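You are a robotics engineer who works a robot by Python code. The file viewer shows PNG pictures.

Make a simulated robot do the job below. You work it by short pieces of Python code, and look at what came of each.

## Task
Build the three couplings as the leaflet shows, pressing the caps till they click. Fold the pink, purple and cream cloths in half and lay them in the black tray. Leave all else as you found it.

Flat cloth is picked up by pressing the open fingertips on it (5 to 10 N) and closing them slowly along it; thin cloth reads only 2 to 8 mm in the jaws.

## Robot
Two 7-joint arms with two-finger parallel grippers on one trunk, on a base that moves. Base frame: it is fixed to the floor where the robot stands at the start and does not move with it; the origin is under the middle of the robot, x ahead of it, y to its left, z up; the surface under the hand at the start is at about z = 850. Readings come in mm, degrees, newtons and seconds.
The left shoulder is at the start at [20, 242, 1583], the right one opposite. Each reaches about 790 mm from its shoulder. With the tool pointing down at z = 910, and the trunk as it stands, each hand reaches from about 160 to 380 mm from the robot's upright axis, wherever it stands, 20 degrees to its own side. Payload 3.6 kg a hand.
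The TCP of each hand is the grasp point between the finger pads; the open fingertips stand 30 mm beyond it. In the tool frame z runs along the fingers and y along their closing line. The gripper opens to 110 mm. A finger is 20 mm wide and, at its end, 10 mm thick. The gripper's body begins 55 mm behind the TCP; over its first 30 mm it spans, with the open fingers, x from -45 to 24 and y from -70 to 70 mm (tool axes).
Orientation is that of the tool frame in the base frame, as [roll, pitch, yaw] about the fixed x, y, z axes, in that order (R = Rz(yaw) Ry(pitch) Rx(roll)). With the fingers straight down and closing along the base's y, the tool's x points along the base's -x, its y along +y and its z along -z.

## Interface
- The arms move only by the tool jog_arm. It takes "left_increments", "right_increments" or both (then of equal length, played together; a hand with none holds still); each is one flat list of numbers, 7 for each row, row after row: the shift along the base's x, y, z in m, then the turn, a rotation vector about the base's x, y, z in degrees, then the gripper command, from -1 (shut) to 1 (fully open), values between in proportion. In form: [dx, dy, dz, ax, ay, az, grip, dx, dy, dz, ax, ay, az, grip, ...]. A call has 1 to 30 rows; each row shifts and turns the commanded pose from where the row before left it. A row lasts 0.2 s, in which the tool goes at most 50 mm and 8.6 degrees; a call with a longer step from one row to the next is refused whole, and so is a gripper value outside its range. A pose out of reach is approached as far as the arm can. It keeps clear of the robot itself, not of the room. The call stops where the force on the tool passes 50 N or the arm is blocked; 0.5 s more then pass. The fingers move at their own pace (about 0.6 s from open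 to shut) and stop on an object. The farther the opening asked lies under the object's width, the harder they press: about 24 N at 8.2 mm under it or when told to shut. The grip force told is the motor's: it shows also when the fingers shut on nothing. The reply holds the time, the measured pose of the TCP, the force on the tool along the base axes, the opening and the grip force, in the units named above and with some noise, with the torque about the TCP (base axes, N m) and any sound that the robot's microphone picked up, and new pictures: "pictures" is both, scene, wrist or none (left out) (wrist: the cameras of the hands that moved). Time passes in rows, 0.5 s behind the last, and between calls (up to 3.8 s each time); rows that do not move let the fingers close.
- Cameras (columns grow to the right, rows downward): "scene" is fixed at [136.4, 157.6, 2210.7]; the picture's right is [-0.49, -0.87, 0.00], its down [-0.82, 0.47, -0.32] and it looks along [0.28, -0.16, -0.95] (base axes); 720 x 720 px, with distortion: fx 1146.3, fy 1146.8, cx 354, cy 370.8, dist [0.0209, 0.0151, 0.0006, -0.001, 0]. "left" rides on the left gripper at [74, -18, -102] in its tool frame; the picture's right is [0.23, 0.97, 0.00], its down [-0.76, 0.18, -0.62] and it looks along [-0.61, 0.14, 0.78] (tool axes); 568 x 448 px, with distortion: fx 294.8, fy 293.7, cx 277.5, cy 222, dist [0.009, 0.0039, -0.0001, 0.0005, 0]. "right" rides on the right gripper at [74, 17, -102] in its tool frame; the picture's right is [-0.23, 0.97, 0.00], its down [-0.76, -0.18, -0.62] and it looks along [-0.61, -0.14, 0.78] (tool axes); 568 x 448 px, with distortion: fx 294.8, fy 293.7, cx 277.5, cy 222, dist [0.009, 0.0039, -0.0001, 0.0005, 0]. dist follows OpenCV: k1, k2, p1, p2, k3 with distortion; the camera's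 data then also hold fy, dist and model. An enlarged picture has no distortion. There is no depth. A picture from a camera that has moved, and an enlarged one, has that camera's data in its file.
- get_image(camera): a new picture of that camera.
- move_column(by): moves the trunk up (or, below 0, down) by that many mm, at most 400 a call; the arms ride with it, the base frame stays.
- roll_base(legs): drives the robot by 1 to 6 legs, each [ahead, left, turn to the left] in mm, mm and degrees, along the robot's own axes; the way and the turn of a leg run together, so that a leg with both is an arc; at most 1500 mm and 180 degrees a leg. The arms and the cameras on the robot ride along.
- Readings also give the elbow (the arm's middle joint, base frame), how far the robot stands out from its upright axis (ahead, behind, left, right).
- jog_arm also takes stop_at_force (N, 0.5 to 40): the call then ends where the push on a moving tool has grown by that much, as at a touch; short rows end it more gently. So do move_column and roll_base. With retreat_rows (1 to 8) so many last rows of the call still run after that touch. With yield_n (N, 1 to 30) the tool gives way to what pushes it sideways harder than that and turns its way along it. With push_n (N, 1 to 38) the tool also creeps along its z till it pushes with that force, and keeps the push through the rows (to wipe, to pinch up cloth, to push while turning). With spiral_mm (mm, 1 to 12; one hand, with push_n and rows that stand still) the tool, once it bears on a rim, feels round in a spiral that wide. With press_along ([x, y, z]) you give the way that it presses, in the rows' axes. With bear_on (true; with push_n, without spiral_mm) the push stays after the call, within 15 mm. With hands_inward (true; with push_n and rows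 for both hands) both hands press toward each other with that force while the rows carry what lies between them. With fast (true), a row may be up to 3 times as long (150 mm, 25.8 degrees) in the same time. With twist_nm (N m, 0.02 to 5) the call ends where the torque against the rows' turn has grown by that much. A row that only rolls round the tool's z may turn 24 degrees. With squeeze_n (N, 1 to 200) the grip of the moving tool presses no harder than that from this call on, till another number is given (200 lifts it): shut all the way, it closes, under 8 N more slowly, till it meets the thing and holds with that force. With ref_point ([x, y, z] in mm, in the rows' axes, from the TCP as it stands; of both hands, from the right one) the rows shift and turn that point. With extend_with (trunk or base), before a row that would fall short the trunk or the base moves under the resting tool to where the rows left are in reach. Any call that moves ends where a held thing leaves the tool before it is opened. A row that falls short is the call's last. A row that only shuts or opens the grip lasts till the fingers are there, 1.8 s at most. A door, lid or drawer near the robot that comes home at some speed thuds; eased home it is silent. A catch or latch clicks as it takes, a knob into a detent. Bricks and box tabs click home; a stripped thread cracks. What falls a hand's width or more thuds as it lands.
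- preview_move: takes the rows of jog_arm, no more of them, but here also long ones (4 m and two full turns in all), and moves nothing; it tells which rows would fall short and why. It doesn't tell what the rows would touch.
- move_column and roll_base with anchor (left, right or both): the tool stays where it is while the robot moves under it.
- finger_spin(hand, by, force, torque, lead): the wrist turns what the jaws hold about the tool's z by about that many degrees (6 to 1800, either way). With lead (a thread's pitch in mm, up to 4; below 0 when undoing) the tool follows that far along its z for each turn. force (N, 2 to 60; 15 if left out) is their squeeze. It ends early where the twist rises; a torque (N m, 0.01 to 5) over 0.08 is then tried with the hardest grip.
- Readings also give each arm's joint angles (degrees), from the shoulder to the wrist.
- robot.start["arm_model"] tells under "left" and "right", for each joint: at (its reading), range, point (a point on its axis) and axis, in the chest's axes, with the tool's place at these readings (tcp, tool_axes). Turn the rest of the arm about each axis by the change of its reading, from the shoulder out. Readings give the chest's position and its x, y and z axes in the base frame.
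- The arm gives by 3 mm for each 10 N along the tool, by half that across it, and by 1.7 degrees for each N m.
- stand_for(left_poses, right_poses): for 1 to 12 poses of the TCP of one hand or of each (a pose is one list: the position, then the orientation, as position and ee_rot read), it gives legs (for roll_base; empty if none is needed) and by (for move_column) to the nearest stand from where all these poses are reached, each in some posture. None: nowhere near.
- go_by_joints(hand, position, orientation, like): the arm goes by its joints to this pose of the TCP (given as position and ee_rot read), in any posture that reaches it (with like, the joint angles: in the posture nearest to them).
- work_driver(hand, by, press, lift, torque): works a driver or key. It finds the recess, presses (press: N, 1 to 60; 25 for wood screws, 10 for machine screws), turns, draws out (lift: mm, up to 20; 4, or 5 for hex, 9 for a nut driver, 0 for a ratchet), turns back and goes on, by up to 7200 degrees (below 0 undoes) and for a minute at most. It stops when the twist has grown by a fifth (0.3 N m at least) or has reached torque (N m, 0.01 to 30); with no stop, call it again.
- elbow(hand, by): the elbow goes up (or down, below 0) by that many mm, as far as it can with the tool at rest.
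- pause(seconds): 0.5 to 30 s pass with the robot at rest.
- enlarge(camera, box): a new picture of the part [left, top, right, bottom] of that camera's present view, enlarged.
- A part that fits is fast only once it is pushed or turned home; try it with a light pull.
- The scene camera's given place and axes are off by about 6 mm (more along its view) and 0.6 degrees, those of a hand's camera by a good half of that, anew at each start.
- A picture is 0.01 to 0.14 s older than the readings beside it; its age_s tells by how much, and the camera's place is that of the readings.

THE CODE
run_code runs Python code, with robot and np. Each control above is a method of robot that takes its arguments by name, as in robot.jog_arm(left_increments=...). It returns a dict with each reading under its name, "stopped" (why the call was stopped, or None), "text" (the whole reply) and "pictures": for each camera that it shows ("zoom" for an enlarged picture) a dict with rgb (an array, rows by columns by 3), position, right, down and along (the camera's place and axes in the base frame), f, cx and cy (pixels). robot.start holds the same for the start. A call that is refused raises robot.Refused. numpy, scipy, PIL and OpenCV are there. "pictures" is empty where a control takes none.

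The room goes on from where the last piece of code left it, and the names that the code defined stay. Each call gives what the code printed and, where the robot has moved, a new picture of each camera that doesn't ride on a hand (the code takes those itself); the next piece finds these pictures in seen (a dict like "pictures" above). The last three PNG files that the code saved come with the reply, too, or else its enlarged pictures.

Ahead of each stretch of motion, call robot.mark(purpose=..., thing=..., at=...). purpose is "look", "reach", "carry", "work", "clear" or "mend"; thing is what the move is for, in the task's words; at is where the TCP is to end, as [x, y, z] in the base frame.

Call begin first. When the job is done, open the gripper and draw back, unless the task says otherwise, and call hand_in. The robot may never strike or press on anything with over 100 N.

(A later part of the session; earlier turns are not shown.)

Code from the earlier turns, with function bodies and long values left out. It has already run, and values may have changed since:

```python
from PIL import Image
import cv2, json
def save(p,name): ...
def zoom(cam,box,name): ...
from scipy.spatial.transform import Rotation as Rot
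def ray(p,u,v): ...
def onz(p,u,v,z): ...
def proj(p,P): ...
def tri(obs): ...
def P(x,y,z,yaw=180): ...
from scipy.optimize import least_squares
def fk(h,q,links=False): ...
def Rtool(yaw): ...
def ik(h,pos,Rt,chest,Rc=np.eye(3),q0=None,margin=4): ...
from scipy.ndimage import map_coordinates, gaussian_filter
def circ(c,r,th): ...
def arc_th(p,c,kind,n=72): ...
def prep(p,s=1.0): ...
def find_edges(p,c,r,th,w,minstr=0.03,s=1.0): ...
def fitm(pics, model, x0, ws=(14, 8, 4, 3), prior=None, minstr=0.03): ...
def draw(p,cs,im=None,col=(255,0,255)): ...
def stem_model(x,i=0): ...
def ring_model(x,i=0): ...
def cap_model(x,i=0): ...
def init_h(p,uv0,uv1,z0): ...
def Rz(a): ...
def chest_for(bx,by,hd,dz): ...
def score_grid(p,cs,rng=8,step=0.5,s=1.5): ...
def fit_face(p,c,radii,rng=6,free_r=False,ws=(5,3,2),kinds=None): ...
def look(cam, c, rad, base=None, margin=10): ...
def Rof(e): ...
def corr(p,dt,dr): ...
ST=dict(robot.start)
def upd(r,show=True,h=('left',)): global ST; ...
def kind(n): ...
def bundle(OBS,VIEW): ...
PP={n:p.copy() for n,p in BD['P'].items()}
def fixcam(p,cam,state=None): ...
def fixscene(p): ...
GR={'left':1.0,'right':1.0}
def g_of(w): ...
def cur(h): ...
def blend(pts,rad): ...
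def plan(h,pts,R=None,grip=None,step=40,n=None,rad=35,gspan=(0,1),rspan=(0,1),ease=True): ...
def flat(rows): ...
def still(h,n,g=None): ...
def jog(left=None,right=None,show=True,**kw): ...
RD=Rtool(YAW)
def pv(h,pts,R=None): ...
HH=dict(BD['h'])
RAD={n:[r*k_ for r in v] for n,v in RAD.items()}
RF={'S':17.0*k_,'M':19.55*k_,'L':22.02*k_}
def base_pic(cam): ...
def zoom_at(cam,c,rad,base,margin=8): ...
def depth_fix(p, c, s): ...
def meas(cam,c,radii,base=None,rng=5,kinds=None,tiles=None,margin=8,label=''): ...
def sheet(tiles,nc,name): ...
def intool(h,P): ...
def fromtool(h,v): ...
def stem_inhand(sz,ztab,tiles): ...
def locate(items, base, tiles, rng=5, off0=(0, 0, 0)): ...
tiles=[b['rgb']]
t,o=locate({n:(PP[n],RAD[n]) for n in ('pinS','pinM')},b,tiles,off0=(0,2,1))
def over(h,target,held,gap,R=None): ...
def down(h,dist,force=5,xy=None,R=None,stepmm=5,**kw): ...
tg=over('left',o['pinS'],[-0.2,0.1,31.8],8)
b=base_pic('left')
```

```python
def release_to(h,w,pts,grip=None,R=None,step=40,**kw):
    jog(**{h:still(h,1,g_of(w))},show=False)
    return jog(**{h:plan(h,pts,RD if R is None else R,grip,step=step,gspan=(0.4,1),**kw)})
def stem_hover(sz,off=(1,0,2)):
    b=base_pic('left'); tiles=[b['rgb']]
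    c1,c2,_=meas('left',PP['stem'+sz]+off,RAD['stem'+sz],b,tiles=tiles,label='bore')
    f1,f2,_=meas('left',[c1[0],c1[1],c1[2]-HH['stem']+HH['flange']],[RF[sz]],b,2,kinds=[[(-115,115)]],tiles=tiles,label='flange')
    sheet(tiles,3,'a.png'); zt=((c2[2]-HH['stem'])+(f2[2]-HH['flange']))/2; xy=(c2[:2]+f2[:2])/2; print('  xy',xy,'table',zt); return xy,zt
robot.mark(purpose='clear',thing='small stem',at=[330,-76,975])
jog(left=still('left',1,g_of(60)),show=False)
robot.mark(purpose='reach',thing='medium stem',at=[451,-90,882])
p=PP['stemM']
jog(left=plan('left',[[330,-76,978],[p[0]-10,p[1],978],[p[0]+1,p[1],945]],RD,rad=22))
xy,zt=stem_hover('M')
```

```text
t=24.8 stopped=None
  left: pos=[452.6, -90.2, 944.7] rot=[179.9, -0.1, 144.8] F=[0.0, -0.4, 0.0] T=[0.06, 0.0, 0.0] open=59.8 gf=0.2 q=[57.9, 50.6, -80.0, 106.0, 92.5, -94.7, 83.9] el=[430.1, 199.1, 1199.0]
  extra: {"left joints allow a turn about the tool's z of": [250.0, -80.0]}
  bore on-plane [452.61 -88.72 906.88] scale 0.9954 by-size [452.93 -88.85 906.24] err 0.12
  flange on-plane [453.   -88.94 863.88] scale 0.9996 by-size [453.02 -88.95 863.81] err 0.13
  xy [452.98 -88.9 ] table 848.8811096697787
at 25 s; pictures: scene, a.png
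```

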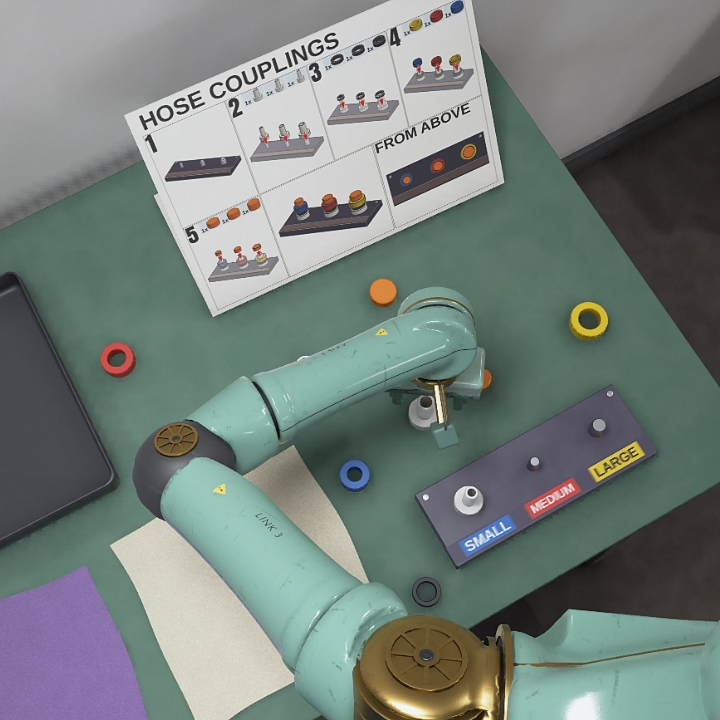

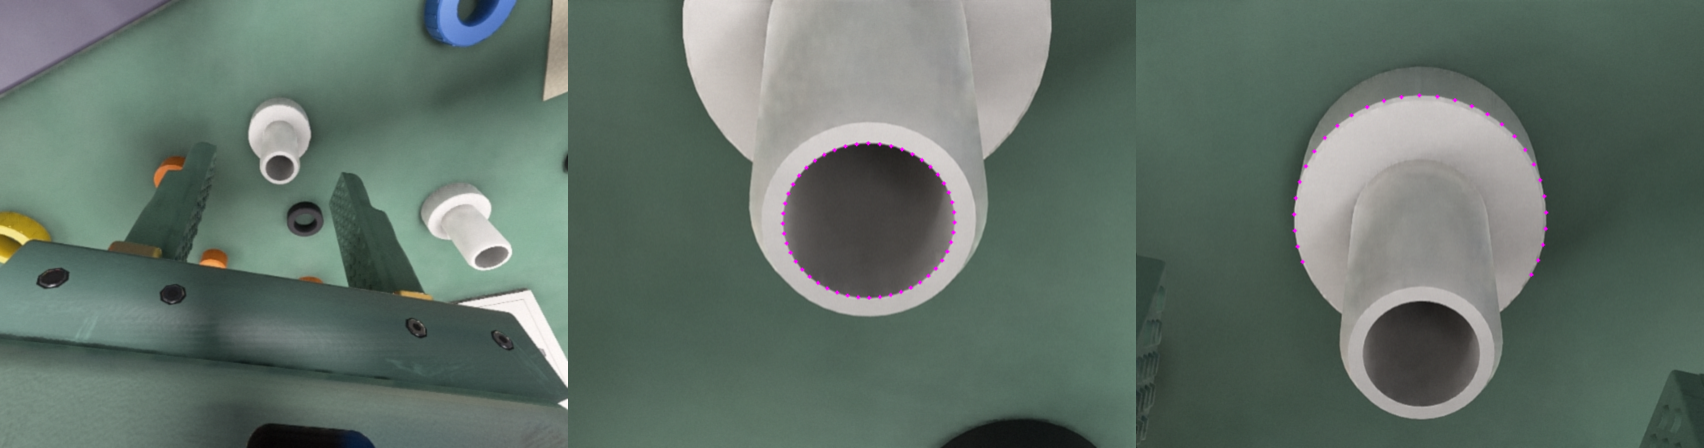

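```python
def grab(xy,z,R=None):
    jog(left=plan('left',[[xy[0],xy[1],z]],RD if R is None else R,step=25)+still('left',1),show=False)
    return jog(left=still('left',1,-1))
grab(xy,zt+32.7)
tiles=[]; tb,tf=stem_inhand('M',zt,tiles)
assert 35<ST['left_opening']<41
robot.mark(purpose='carry',thing='medium stem',at=[330,-167,901])
jog(left=plan('left',[[xy[0],xy[1],962],[351,-182,960]],RD))
b=base_pic('left'); tiles.append(b['rgb'])
t,o=locate({n:(PP[n],RAD[n]) for n in ('pinM','pinL')},b,tiles,off0=(3,0,1.5))
sheet(tiles,3,'a.png')
```

```text
t=27.2 stopped=None
  left: pos=[452.8, -88.7, 882.6] rot=[179.8, -0.2, 145.1] F=[0.1, 0.3, 0.5] T=[-0.04, 0.01, -0.01] open=37.4 gf=24.7 q=[51.7, 46.7, -80.6, 97.4, 84.2, -86.7, 78.1] el=[418.2, 187.9, 1170.0]
  extra: {'left_mean force': [0.21, 0.03, 0.36], 'right_mean force': [-0.02, 0.01, -0.13], "left joints allow a turn about the tool's z of": [250.0, -90.0]}
  bore on-plane [453.24 -88.73 906.53] scale 1.0064 by-size [452.81 -88.55 907.01] err 0.14
  flange on-plane [453.14 -88.76 863.53] scale 1.0049 by-size [452.8  -88.62 864.11] err 0.16
  in tool: bore [ -0.3    0.31 -23.93] [  0.16   0.21 -24.41] flange [-0.38  0.08 19.07] [-0.02 -0.   18.49]
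t=29.1 stopped=None
  left: pos=[351.0, -182.1, 960.0] rot=[-179.9, -0.1, 145.2] F=[-0.2, 0.1, -0.3] T=[-0.01, -0.01, 0.0] open=37.1 gf=23.7 q=[62.2, 33.0, -86.0, 109.6, 93.9, -103.9, 109.0] el=[432.1, 103.0, 1180.9]
  extra: {"left joints allow a turn about the tool's z of": [280.0, -60.0]}
  pinM on-plane [ 329.83 -166.82  891.3 ] scale 0.9928 by-size [ 330.17 -166.92  890.09] err 0.12
  pinL on-plane [ 329.94 -257.85  891.3 ] scale 0.9966 by-size [ 330.1  -258.2   890.73] err 0.21
  shift [2.83 0.33 1.76] res [-0.4 -1.1 -0.  -0.8  0.5  0.8 -0.3 -0.8]
   {'pinM': array([ 329.76, -166.8 ,  891.56]), 'pinL': array([ 329.87, -257.68,  891.56])}
at 29 s; pictures: scene, a.png
```

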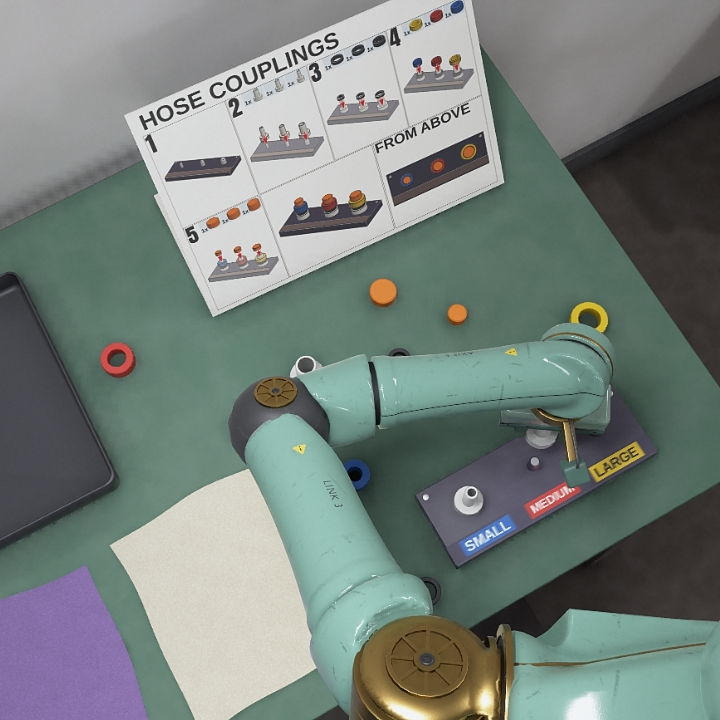

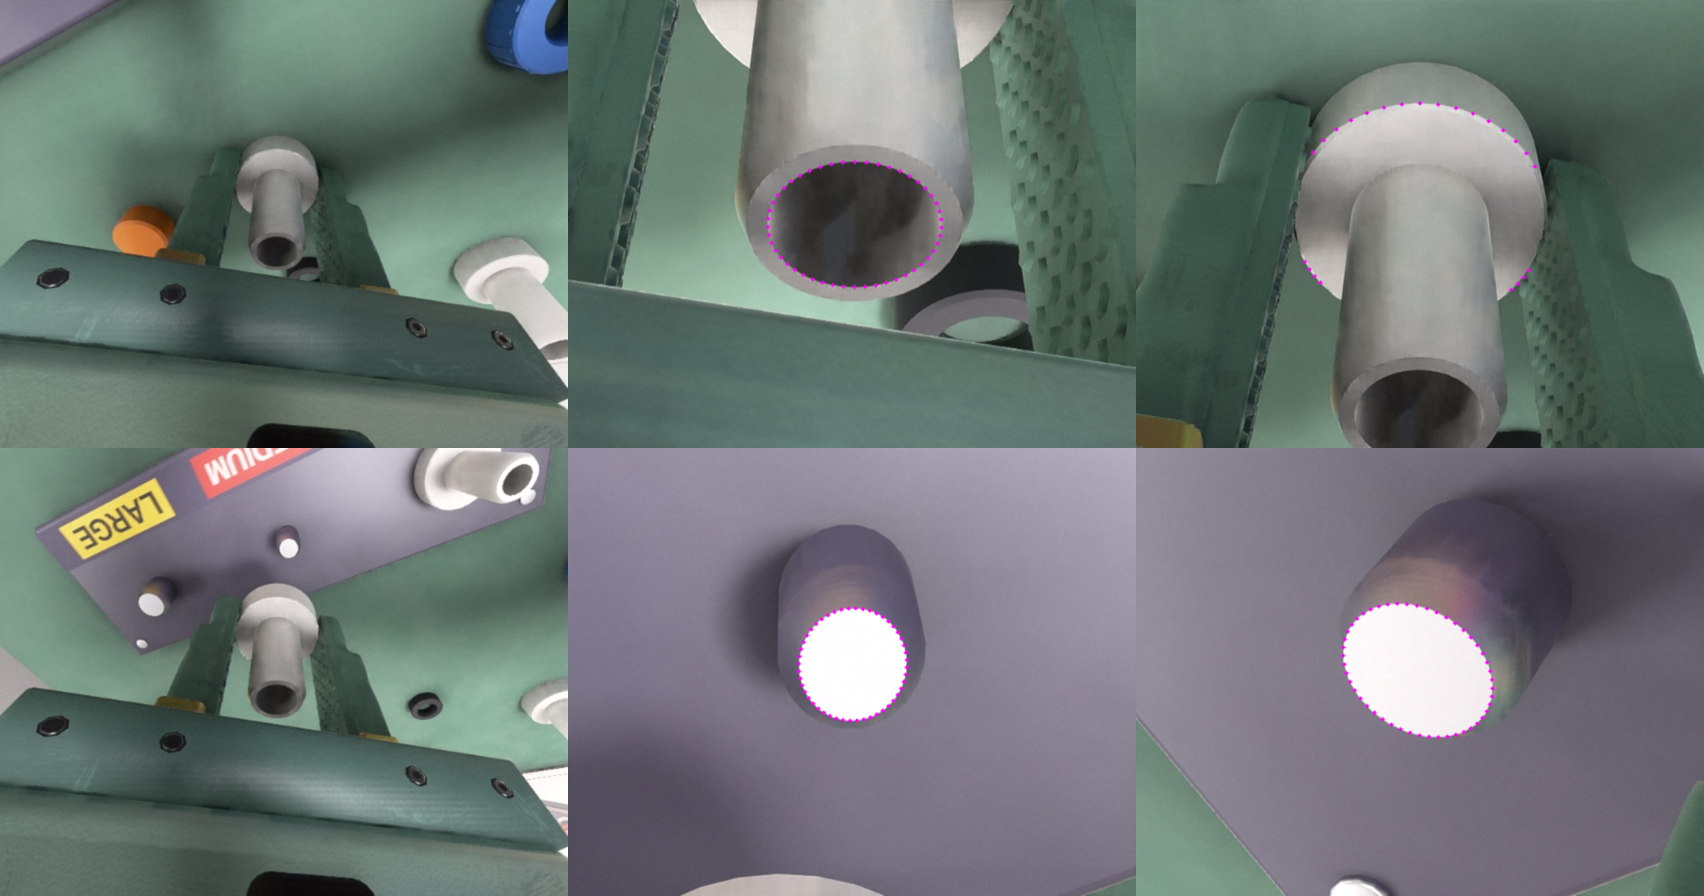

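```python
PINT={'S':np.array([330.4,-76.6,891.5]),'M':o['pinM'].copy()}
held=[tf[0],tf[1],tf[2]+HH['flange']]
tg=over('left',o['pinM'],held,8); print(tg)
jog(left=plan('left',[tg+[0,0,10],tg],RD,step=15),show=False)
r=down('left',36,4,tg[:2],RD)
bot=ST['left_position'][2]-held[2]; print('bottom',bot)
assert bot<871
robot.mark(purpose='clear',thing='medium stem',at=[330,-167,978])
jog(left=still('left',1,g_of(64)),show=False)
robot.mark(purpose='reach',thing='large stem',at=[564,13,882])
p=PP['stemL']; q=cur('left')[0]
jog(left=plan('left',[[q[0],q[1],980],[p[0]-15,p[1]-12,975],[p[0],p[1]+1,945]],RD,rad=22))
xy,zt=stem_hover('L',(0,1,2))
```

```text
[ 329.74 -166.79  932.7 ]
t=32.5 stopped=stopped in row 8 (left hand): the force on the tool changed by as much as was asked; the commanded pose now lies on the row's line, as far along as the tool got
  left: pos=[329.8, -166.9, 902.4] rot=[-180.0, -0.1, 145.2] F=[1.7, -0.3, 0.6] T=[0.03, -0.02, -0.01] open=37.1 gf=23.9 q=[54.8, 32.4, -88.4, 107.3, 83.2, -97.9, 106.9] el=[414.2, 112.0, 1149.9]
  extra: {"left joints allow a turn about the tool's z of": [280.0, -60.0], 'stopped in row 8 (left hand)': "the force on the tool changed by as much as was asked; the commanded pose now lies on the row's line, as far along as the tool got"}
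bottom 869.2599252456561
t=36.2 stopped=None
  left: pos=[563.4, 13.4, 945.1] rot=[179.9, 0.0, 145.0] F=[-0.3, 0.0, 0.1] T=[-0.01, -0.04, 0.0] open=64.3 gf=0.1 q=[56.7, 62.0, -75.1, 90.9, 98.0, -86.3, 54.1] el=[419.1, 254.1, 1225.8]
  extra: {"left joints allow a turn about the tool's z of": [220.0, -110.0]}
  bore on-plane [563.44  14.12 906.88] scale 1.0020 by-size [563.3   14.18 907.15] err 0.08
  flange on-plane [563.6   14.09 863.88] scale 1.0043 by-size [563.3   14.21 864.66] err 0.12
  xy [563.3   14.19] table 849.7557437824031
at 36 s; pictures: scene, a.png
```

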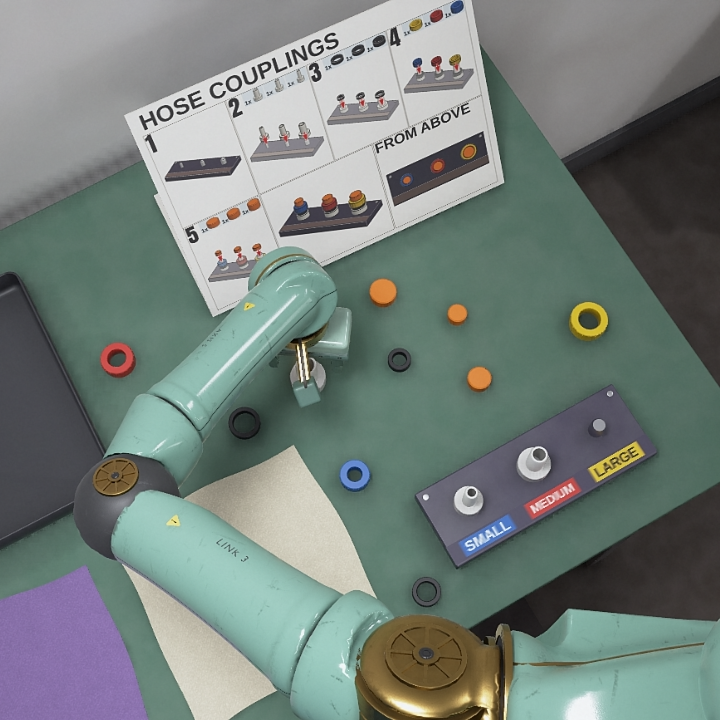

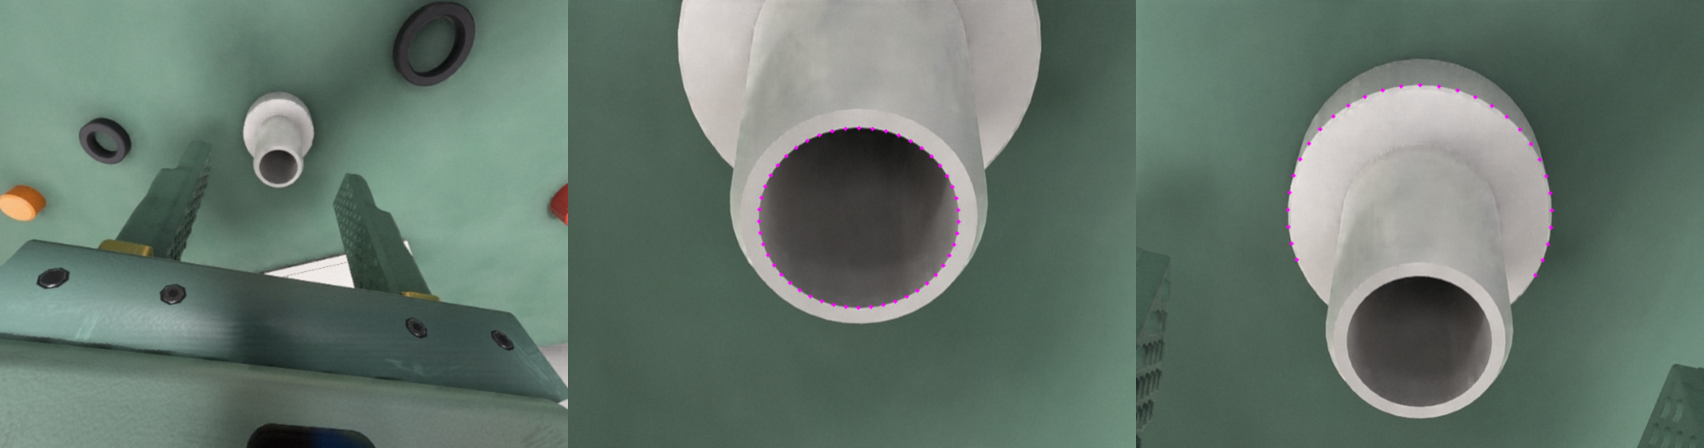

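```python
grab(xy,zt+32.5)
tiles=[]; tb,tf=stem_inhand('L',zt,tiles)
assert 40<ST['left_opening']<46
robot.mark(purpose='carry',thing='large stem',at=[330,-258,901])
jog(left=plan('left',[[xy[0],xy[1],966],[352,-273,962]],RD))
b=base_pic('left'); tiles.append(b['rgb'])
t,o=locate({n:(PP[n],RAD[n]) for n in ('pinL',)},b,tiles,off0=(3,0,1.5))
c1,c2,_=meas('left',[330,-167,926.5],RAD['stemM'],b,tiles=tiles,label='stemM on jig')
sheet(tiles,3,'a.png')
```

```text
t=38.5 stopped=None
  left: pos=[563.5, 14.4, 882.8] rot=[-180.0, -0.1, 145.0] F=[-0.1, 0.2, 0.0] T=[-0.03, -0.01, -0.01] open=42.5 gf=24.4 q=[51.0, 56.7, -75.5, 81.8, 92.3, -77.8, 48.0] el=[415.0, 236.0, 1196.8]
  extra: {'left_mean force': [0.09, -0.08, 0.18], 'right_mean force': [0.05, -0.06, 0.28], "left joints allow a turn about the tool's z of": [220.0, -120.0]}
  bore on-plane [563.34  14.25 907.41] scale 1.0021 by-size [563.2   14.31 907.56] err 0.26
  flange on-plane [563.37  14.4  864.4 ] scale 1.0026 by-size [563.19  14.48 864.71] err 0.11
  in tool: bore [  0.09  -0.21 -24.61] [  0.24  -0.25 -24.76] flange [ 0.08 -0.07 18.4 ] [ 0.27 -0.11 18.09]
t=41.7 stopped=None
  left: pos=[352.5, -273.3, 961.6] rot=[-179.8, 0.2, 144.8] F=[-0.1, 0.8, -0.3] T=[-0.12, 0.01, 0.0] open=42.5 gf=23.7 q=[65.9, 17.3, -85.8, 90.3, 96.1, -103.2, 104.7] el=[414.0, 17.1, 1183.9]
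  extra: {"left joints allow a turn about the tool's z of": [270.0, -70.0]}
  pinL on-plane [ 330.17 -257.32  891.3 ] scale 0.9897 by-size [ 330.65 -257.45  889.53] err 0.18
  shift [ 3.79  0.45 -0.27] res [-0. -0.  0.  0.]
   {'pinL': array([ 330.65, -257.45,  889.53])}
  stemM on jig on-plane [ 329.31 -167.09  926.5 ] scale 0.9849 by-size [ 330.   -165.91  924.45] err 0.18
at 42 s; pictures: scene, a.png
```

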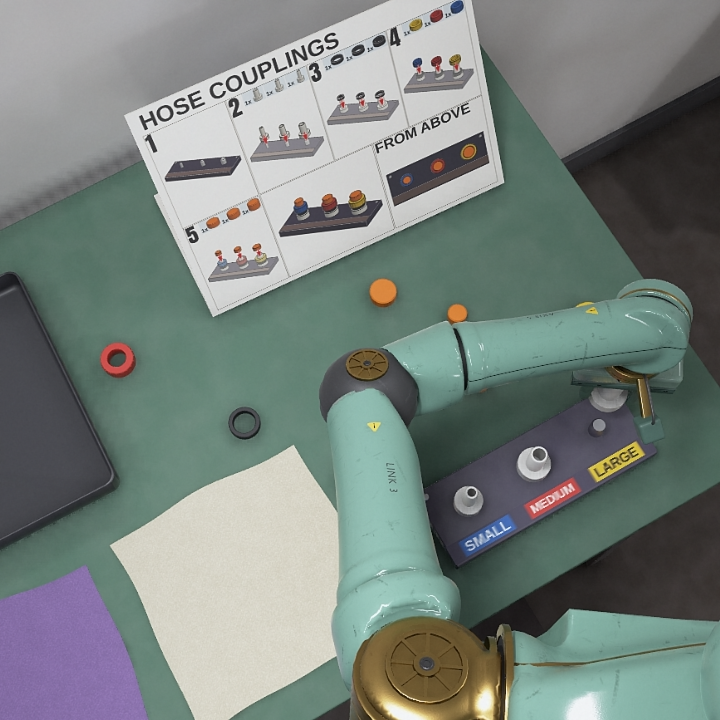

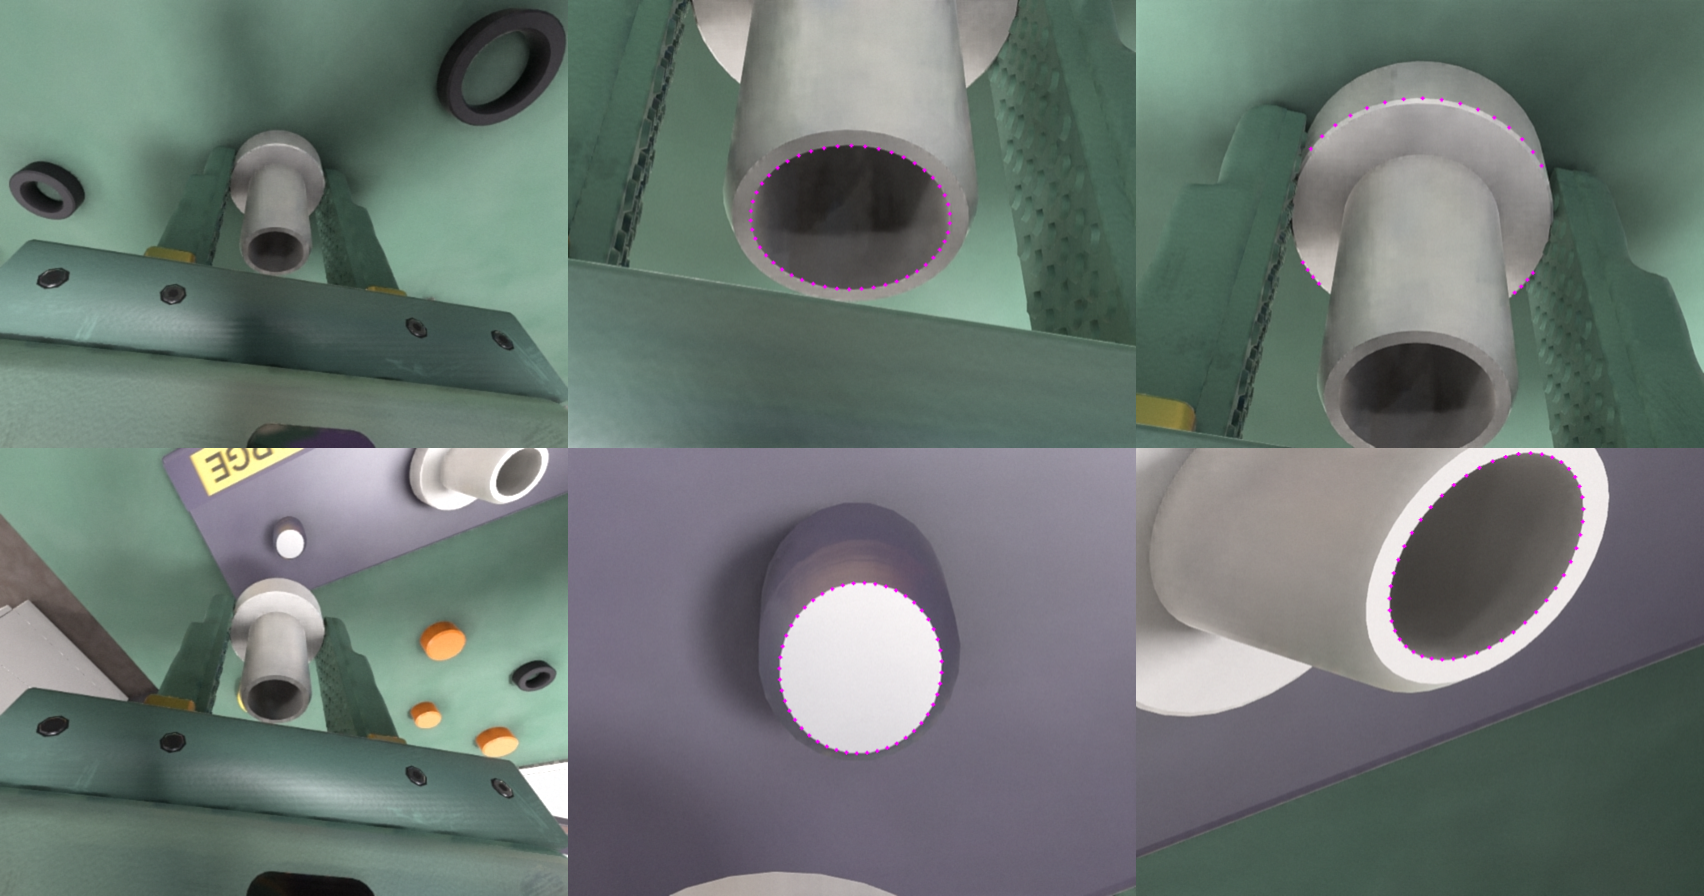

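```python
PINT['L']=np.array([330.4,-257.4,890.6])
held=[tf[0],tf[1],tf[2]+HH['flange']]
tg=over('left',PINT['L'],held,8); print(tg)
jog(left=plan('left',[tg+[0,0,10],tg],RD,step=15),show=False)
r=down('left',35,4,tg[:2],RD)
bot=ST['left_position'][2]-held[2]; print('bottom',bot)
assert bot<871
robot.mark(purpose='clear',thing='large stem',at=[330,-257,978])
jog(left=still('left',1,g_of(62)),show=False)
robot.mark(purpose='reach',thing='small seal ring',at=[528,-98,881])
p=PP['sealS']; q=cur('left')[0]
jog(left=plan('left',[[q[0],q[1],980],[p[0]-40,p[1]-32,965],[p[0]+1,p[1]+1,912]],RD,g_of(48),rad=22,gspan=(0.4,1)))
def ring_hover(n,off=(1,1,2),rng=3.5):
    b=base_pic('left'); tiles=[b['rgb']]
    c1,c2,_=meas('left',PP[n]+off,RAD[n],b,rng,tiles=tiles,label=n)
    sheet(tiles,2,'a.png'); zt=c2[2]-HH[kind(n)]; print('  table',zt); return c1,c2,zt
c1,c2,zt=ring_hover('sealS')
```

```text
[ 330.69 -257.46  931.33]
t=45.0 stopped=stopped in row 7 (left hand): the force on the tool changed by as much as was asked; the commanded pose now lies on the row's line, as far along as the tool got
  left: pos=[330.9, -257.2, 902.3] rot=[180.0, 0.0, 145.0] F=[-0.2, 0.4, -0.3] T=[0.02, -0.01, -0.01] open=42.5 gf=24.3 q=[59.2, 16.9, -88.4, 88.8, 86.9, -97.1, 103.2] el=[398.0, 25.9, 1151.1]
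  extra: {"left joints allow a turn about the tool's z of": [270.0, -70.0], 'stopped in row 7 (left hand)': "the force on the tool changed by as much as was asked; the commanded pose now lies on the row's line, as far along as the tool got"}
bottom 869.5662814600419
t=48.3 stopped=None
  left: pos=[529.2, -97.5, 912.5] rot=[180.0, 0.0, 144.9] F=[0.5, -0.6, -0.5] T=[0.08, 0.05, -0.01] open=48.3 gf=0.1 q=[58.2, 44.7, -78.1, 84.3, 92.8, -88.5, 65.6] el=[431.9, 169.0, 1188.0]
  extra: {"left joints allow a turn about the tool's z of": [230.0, -100.0]}
  sealS on-plane [528.7  -96.24 859.54] scale 0.9962 by-size [528.96 -96.35 858.96] err 0.29
  table 848.6534871807868
at 48 s; pictures: scene, a.png
```

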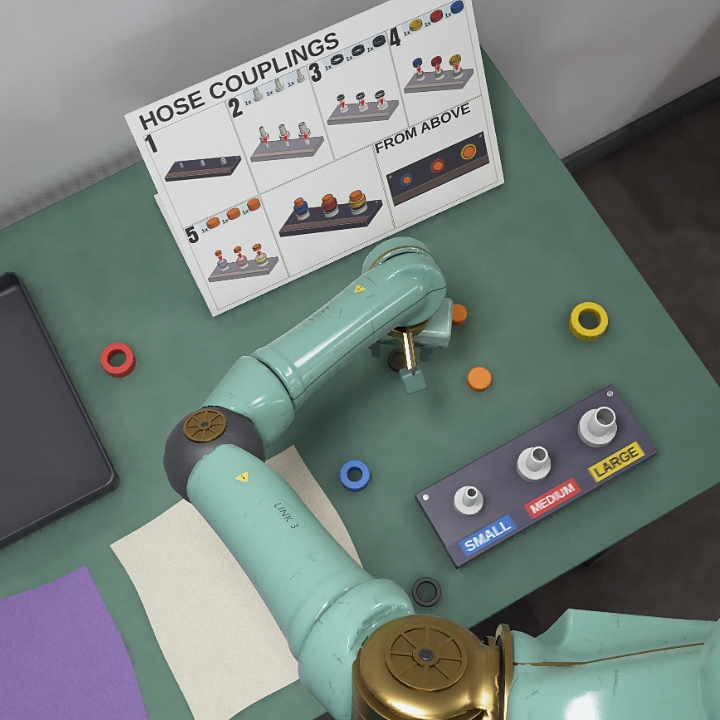

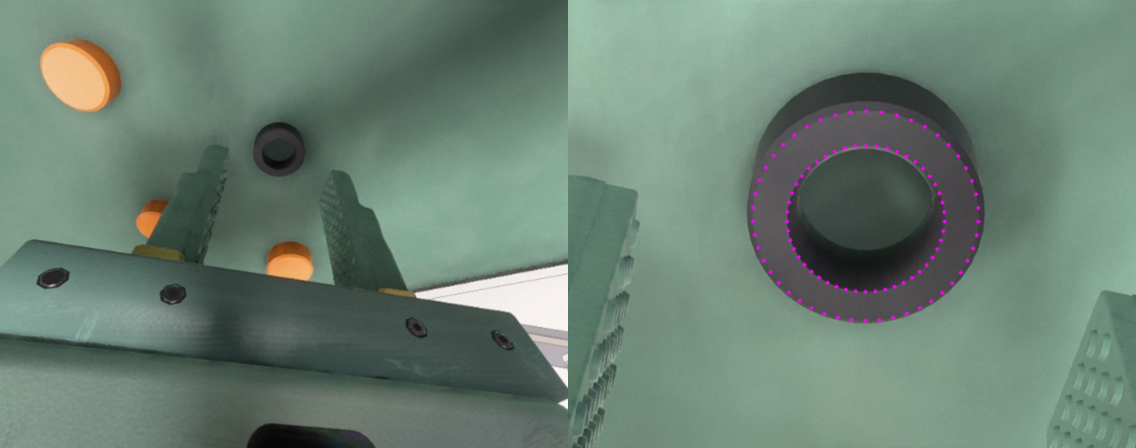

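```python
def ring_inhand(n,ztab,tiles):
    b=base_pic('left'); tiles.append(b['rgb']); p,_=cur('left')
    ks=['all',[(-65,65),(115,245)]] if len(RAD[n])==2 else [[(-70,70),(110,250)]]
    c1,c2,_=meas('left',[p[0],p[1],ztab+HH[kind(n)]],RAD[n],b,2,kinds=ks,tiles=tiles,label=n+' in hand')
    a,b_=intool('left',c1),intool('left',c2); print('  in tool',a,b_)
    m=(a+b_)/2; return np.array([m[0],m[1],m[2]+HH[kind(n)]])
STOP={k:np.array([v[0],v[1],926.3]) for k,v in PINT.items()}
def stem_top(sz,tiles,rng=3):
    b=base_pic('left'); tiles.append(b['rgb'])
    c1,c2,_=meas('left',STOP[sz],RAD['stem'+sz],b,rng,tiles=tiles,label='stem top '+sz)
    return (c1+c2)/2
BEY=np.array([0.82,-0.57,0])
grab((c1+c2)[:2]/2,881.0)
tiles=[]; held=ring_inhand('sealS',849.2,tiles); print(held)
assert 24<ST['left_opening']<31
robot.mark(purpose='carry',thing='small seal ring',at=[330,-77,915])
q=cur('left')[0]; hv=STOP['S']+BEY*20+[0,0,58]
jog(left=plan('left',[[q[0],q[1],940],[400,-92,985],hv],RD))
top=stem_top('S',tiles); sheet(tiles,2,'a.png')
```

```text
t=50.4 stopped=None
  left: pos=[528.2, -96.6, 881.0] rot=[179.7, -0.2, 144.9] F=[0.0, 0.0, 0.0] T=[0.01, 0.0, 0.0] open=19.7 gf=21.3 q=[55.4, 42.2, -78.3, 79.5, 89.5, -84.6, 62.7] el=[426.1, 160.0, 1174.1]
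  extra: {'left_mean force': [0.16, 0.05, -0.02], 'right_mean force': [-0.22, 0.12, 0.06], "left joints allow a turn about the tool's z of": [230.0, -110.0]}
  sealS in hand on-plane [530.32 -94.43 859.51] scale 1.0134 by-size [529.39 -94.09 861.1 ] err 1.01
  in tool [-0.56  2.88 21.51] [ 0.4   2.64 19.92]
[-0.08  2.76 31.02]
Traceback (most recent call last):
  File "code30", line 16, in <module>
    assert 24<ST['left_opening']<31
           ^^^^^^^^^^^^^^^^^^^^^^^^
AssertionError
at 50 s; pictures: scene, 166_zoom.png
```

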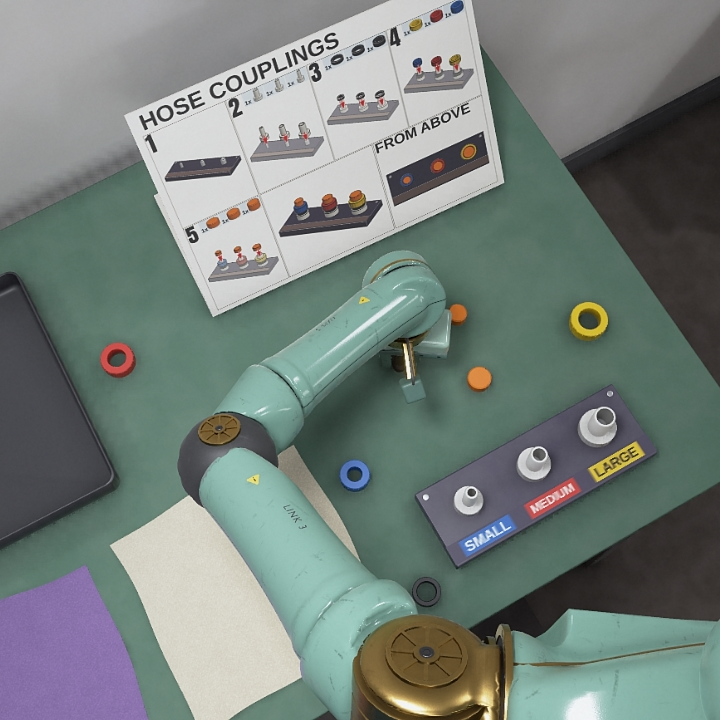

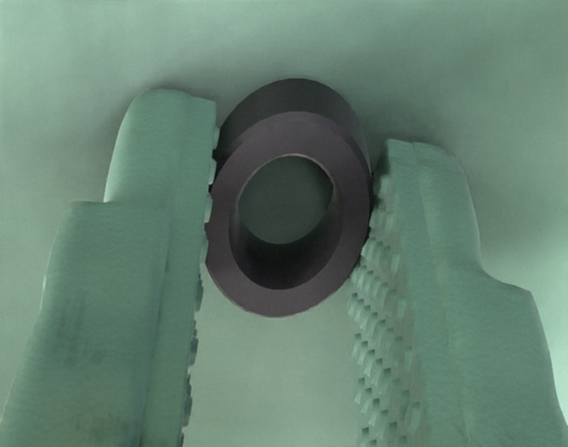

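```python
robot.mark(purpose='mend',thing='small seal ring',at=[528,-97,881])
jog(left=still('left',3,-1),squeeze_n=2)
tiles=[]; held=ring_inhand('sealS',849.2,tiles); print(held); sheet(tiles,2,'a.png')
```

```text
t=51.6 stopped=None
  left: pos=[527.9, -96.6, 880.9] rot=[180.0, 0.2, 144.9] F=[-0.1, -1.1, 1.8] T=[-0.03, 0.01, 0.0] open=25.2 gf=4.7 q=[55.2, 42.5, -78.2, 79.9, 89.1, -84.1, 62.5] el=[425.0, 161.8, 1174.0]
  extra: {'left_mean force': [0.18, -0.06, 0.36], 'right_mean force': [-0.22, 0.11, 0.1], "left joints allow a turn about the tool's z of": [230.0, -110.0]}
  sealS in hand on-plane [527.75 -97.85 859.51] scale 1.0137 by-size [526.83 -97.45 861.13] err 0.84
  in tool [-0.53 -1.11 21.4 ] [ 0.45 -1.31 19.77]
[-0.04 -1.21 30.89]
at 52 s; pictures: scene, a.png
```

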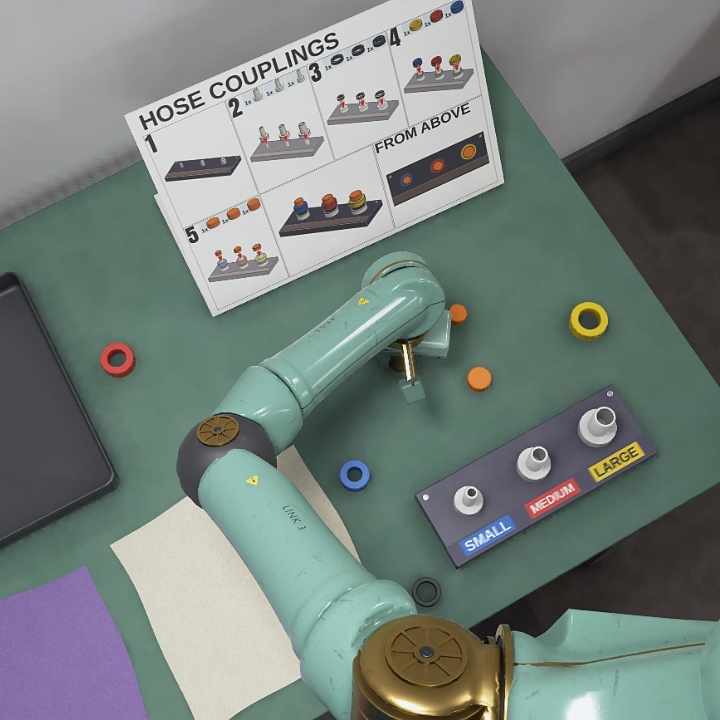

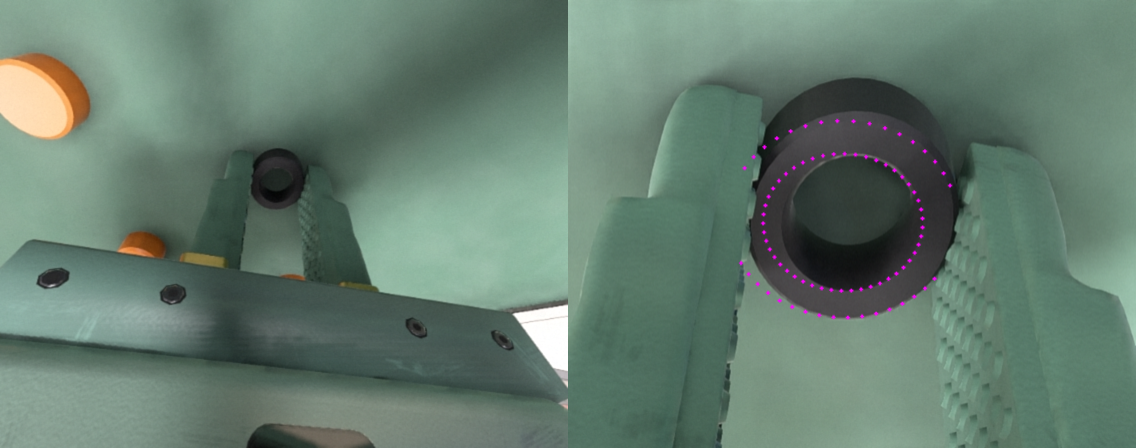

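```python
jog(left=still('left',1,g_of(28.2)))
tiles=[]; held=ring_inhand('sealS',849.2,tiles); print(held); sheet(tiles,2,'a.png')
```

```text
t=52.5 stopped=None
  left: pos=[528.0, -95.7, 880.7] rot=[179.9, 0.0, 144.9] F=[0.2, 0.2, 0.1] T=[-0.03, 0.03, 0.0] open=28.2 gf=0.1 q=[55.2, 42.4, -78.2, 79.7, 89.3, -84.2, 62.5] el=[425.0, 161.1, 1173.1]
  extra: {'left_mean force': [0.15, 0.05, 0.14], 'right_mean force': [-0.21, 0.1, 0.07], "left joints allow a turn about the tool's z of": [230.0, -110.0]}
  sealS in hand on-plane [528.67 -96.34 859.51] scale 0.9970 by-size [528.87 -96.43 859.15] err 0.40
  in tool [-0.92 -0.18 21.19] [-1.13 -0.13 21.55]
[-1.03 -0.15 31.68]
at 53 s; pictures: scene, a.png
```

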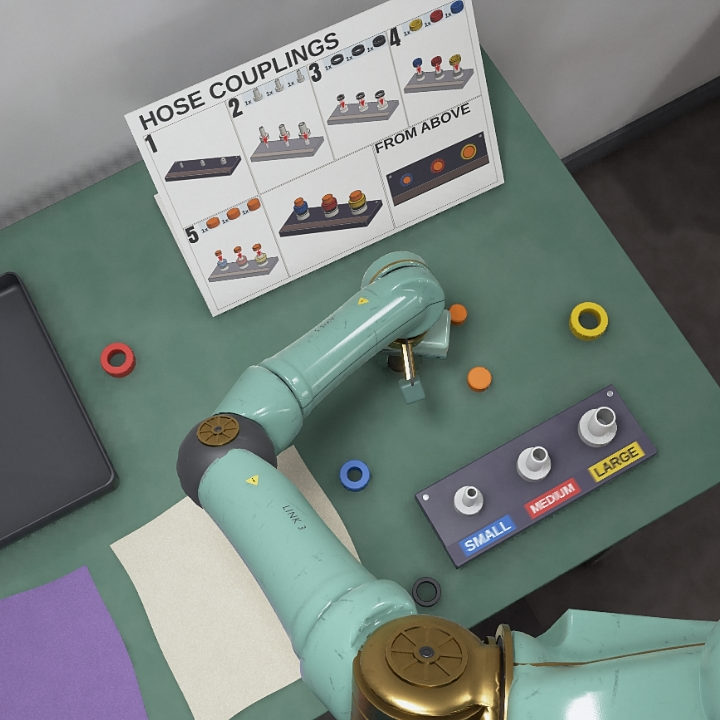

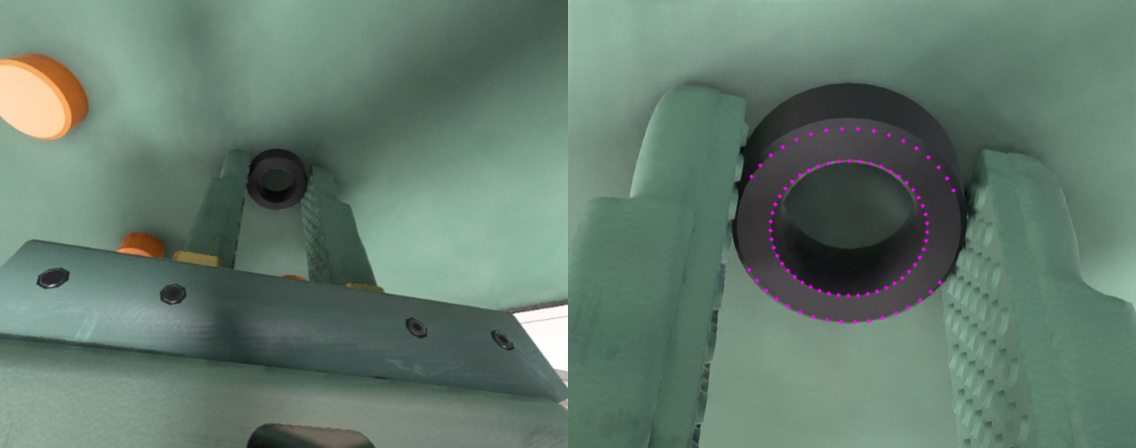

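```python
jog(left=still('left',2,-1),squeeze_n=1.5)
def fit_oval(n,ztop,tiles):
    # ring squeezed along the tool's y: fit centre and ovality on the plane of its top face
    b=base_pic('left'); tiles.append(b['rgb']); p0,Rt=cur('left')
    c=fromtool('left',[0,0,p0[2]-ztop]); p=zoom_at('left',c,RAD[n][-1],b)
    ri,ro=RAD[n]; th=np.radians(np.r_[np.arange(-60,61,6),np.arange(120,241,6)]); tha=np.radians(np.arange(0,360,6))
    def pts(x,r,t):
        v=np.stack([x[0]+(r+x[2]*0.9)*np.cos(t),x[1]+(r-x[2])*np.sin(t),np.full_like(t,p0[2]-ztop)],1); return p0+v@Rt.T
    g=prep(p,1.2); gx=np.gradient(g,axis=1); gy=np.gradient(g,axis=0)
    def sc(x):
        tot=[]
        for r,t in ((ri,tha),(ro,th)):
            uv=proj(p,pts(x,r,t)); d=proj(p,pts(x,r,t+1e-3))-uv; nn=np.stack([d[:,1],-d[:,0]],1); nn/=np.linalg.norm(nn,axis=1)[:,None]
            co=[uv[:,1]-.5,uv[:,0]-.5]
            v=np.stack([map_coordinates(gx[...,i],co,order=1)*nn[:,0]+map_coordinates(gy[...,i],co,order=1)*nn[:,1] for i in range(3)],1)
            tot.append(np.sqrt(np.minimum(np.linalg.norm(v,axis=1),0.3)))
        return np.concatenate(tot).mean()
    from scipy.optimize import minimize
    G=[(a,b_,c_) for a in np.arange(-2.5,2.6,0.3) for b_ in (-0.6,-0.3,0,0.3,0.6) for c_ in np.arange(0,2.1,0.3)]
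    x=np.array(max(G,key=sc)); x=minimize(lambda x:-sc(x),x,method='Nelder-Mead',options=dict(initial_simplex=np.vstack([x,x+np.eye(3)*0.15]))).x
    im=p['rgb'].copy()
    for r,t in ((ri,tha),(ro,th)):
        for u,v in proj(p,pts(x,r,t)): cv2.circle(im,(int(u),int(v)),1,(255,0,255),-1)
    tiles.append(im); print('  centre in tool',x[:2],'squeezed per side',round(x[2],2))
    return np.array([x[0],x[1],p0[2]-ztop+HH['seal']])
tiles=[]; held=fit_oval('sealS',849.2+HH['seal'],tiles); print(held); sheet(tiles,2,'a.png')
```

```text
t=53.4 stopped=None
  left: pos=[529.0, -96.5, 881.1] rot=[179.7, -0.1, 144.9] F=[0.4, 0.2, -0.2] T=[-0.01, 0.05, -0.01] open=27.2 gf=1.7 q=[55.4, 42.3, -78.2, 79.4, 89.4, -84.6, 62.5] el=[426.0, 159.9, 1174.2]
  extra: {'left_mean force': [0.41, 0.16, 0.14], 'right_mean force': [-0.21, 0.09, 0.06], "left joints allow a turn about the tool's z of": [230.0, -110.0]}
  centre in tool [-0.53 -0.17] squeezed per side 0.3
[-0.53 -0.17 31.9 ]
at 53 s; pictures: scene, a.png
```

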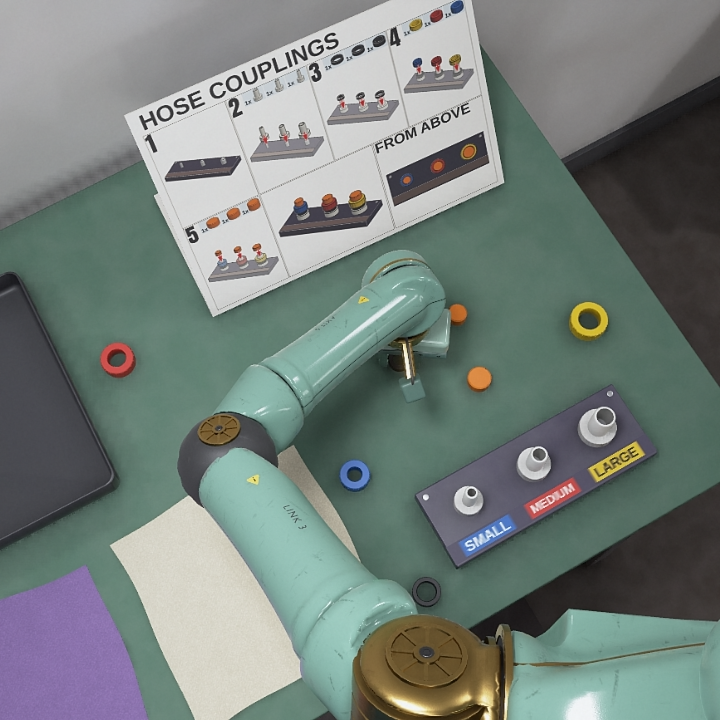

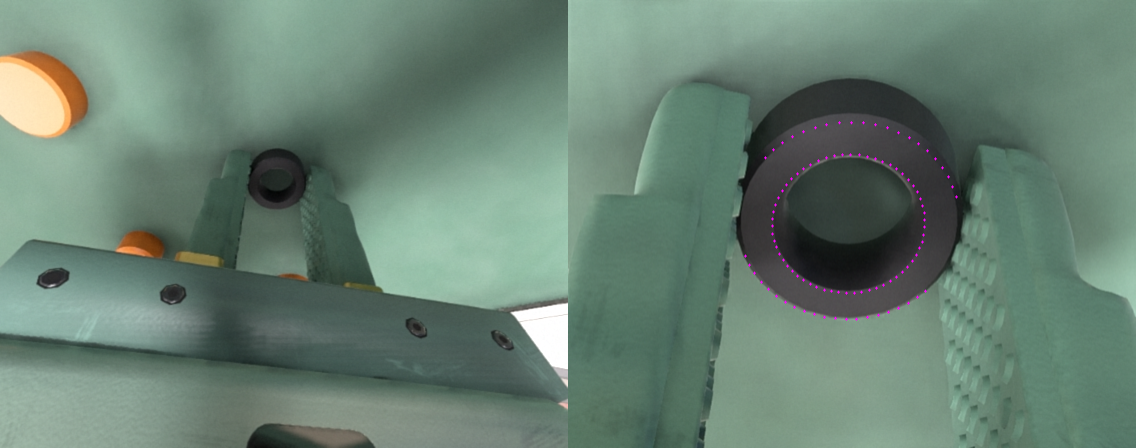

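```python
STOP={k:np.array([v[0],v[1],926.3]) for k,v in PINT.items()}
def stem_top(sz,tiles,rng=3):
    b=base_pic('left'); tiles.append(b['rgb'])
    c1,c2,_=meas('left',STOP[sz],RAD['stem'+sz],b,rng,tiles=tiles,label='stem top '+sz)
    return (c1+c2)/2
BEY=np.array([0.82,-0.57,0])
robot.mark(purpose='carry',thing='small seal ring',at=[330,-77,915])
q=cur('left')[0]; hv=STOP['S']+BEY*20+[0,0,58]
jog(left=plan('left',[[q[0],q[1],940],[400,-92,985],hv],RD,step=32))
tiles=[]; top=stem_top('S',tiles)
held=fit_oval('sealS',ST['left_position'][2]-(held[2]-HH['seal']),tiles); sheet(tiles,2,'a.png')
```

```text
t=55.8 stopped=None
  left: pos=[346.1, -88.3, 984.1] rot=[-179.8, 0.0, 145.0] F=[0.2, 0.2, -0.1] T=[-0.01, 0.04, -0.01] open=27.2 gf=1.4 q=[61.3, 50.5, -86.4, 128.1, 93.3, -103.1, 110.0] el=[434.1, 195.0, 1207.1]
  extra: {"left joints allow a turn about the tool's z of": [280.0, -60.0]}
  stem top S on-plane [329.46 -76.69 926.3 ] scale 0.9978 by-size [329.57 -76.73 925.95] err 0.05
  centre in tool [-0.67 -0.  ] squeezed per side 0.31
at 56 s; pictures: scene, a.png
```

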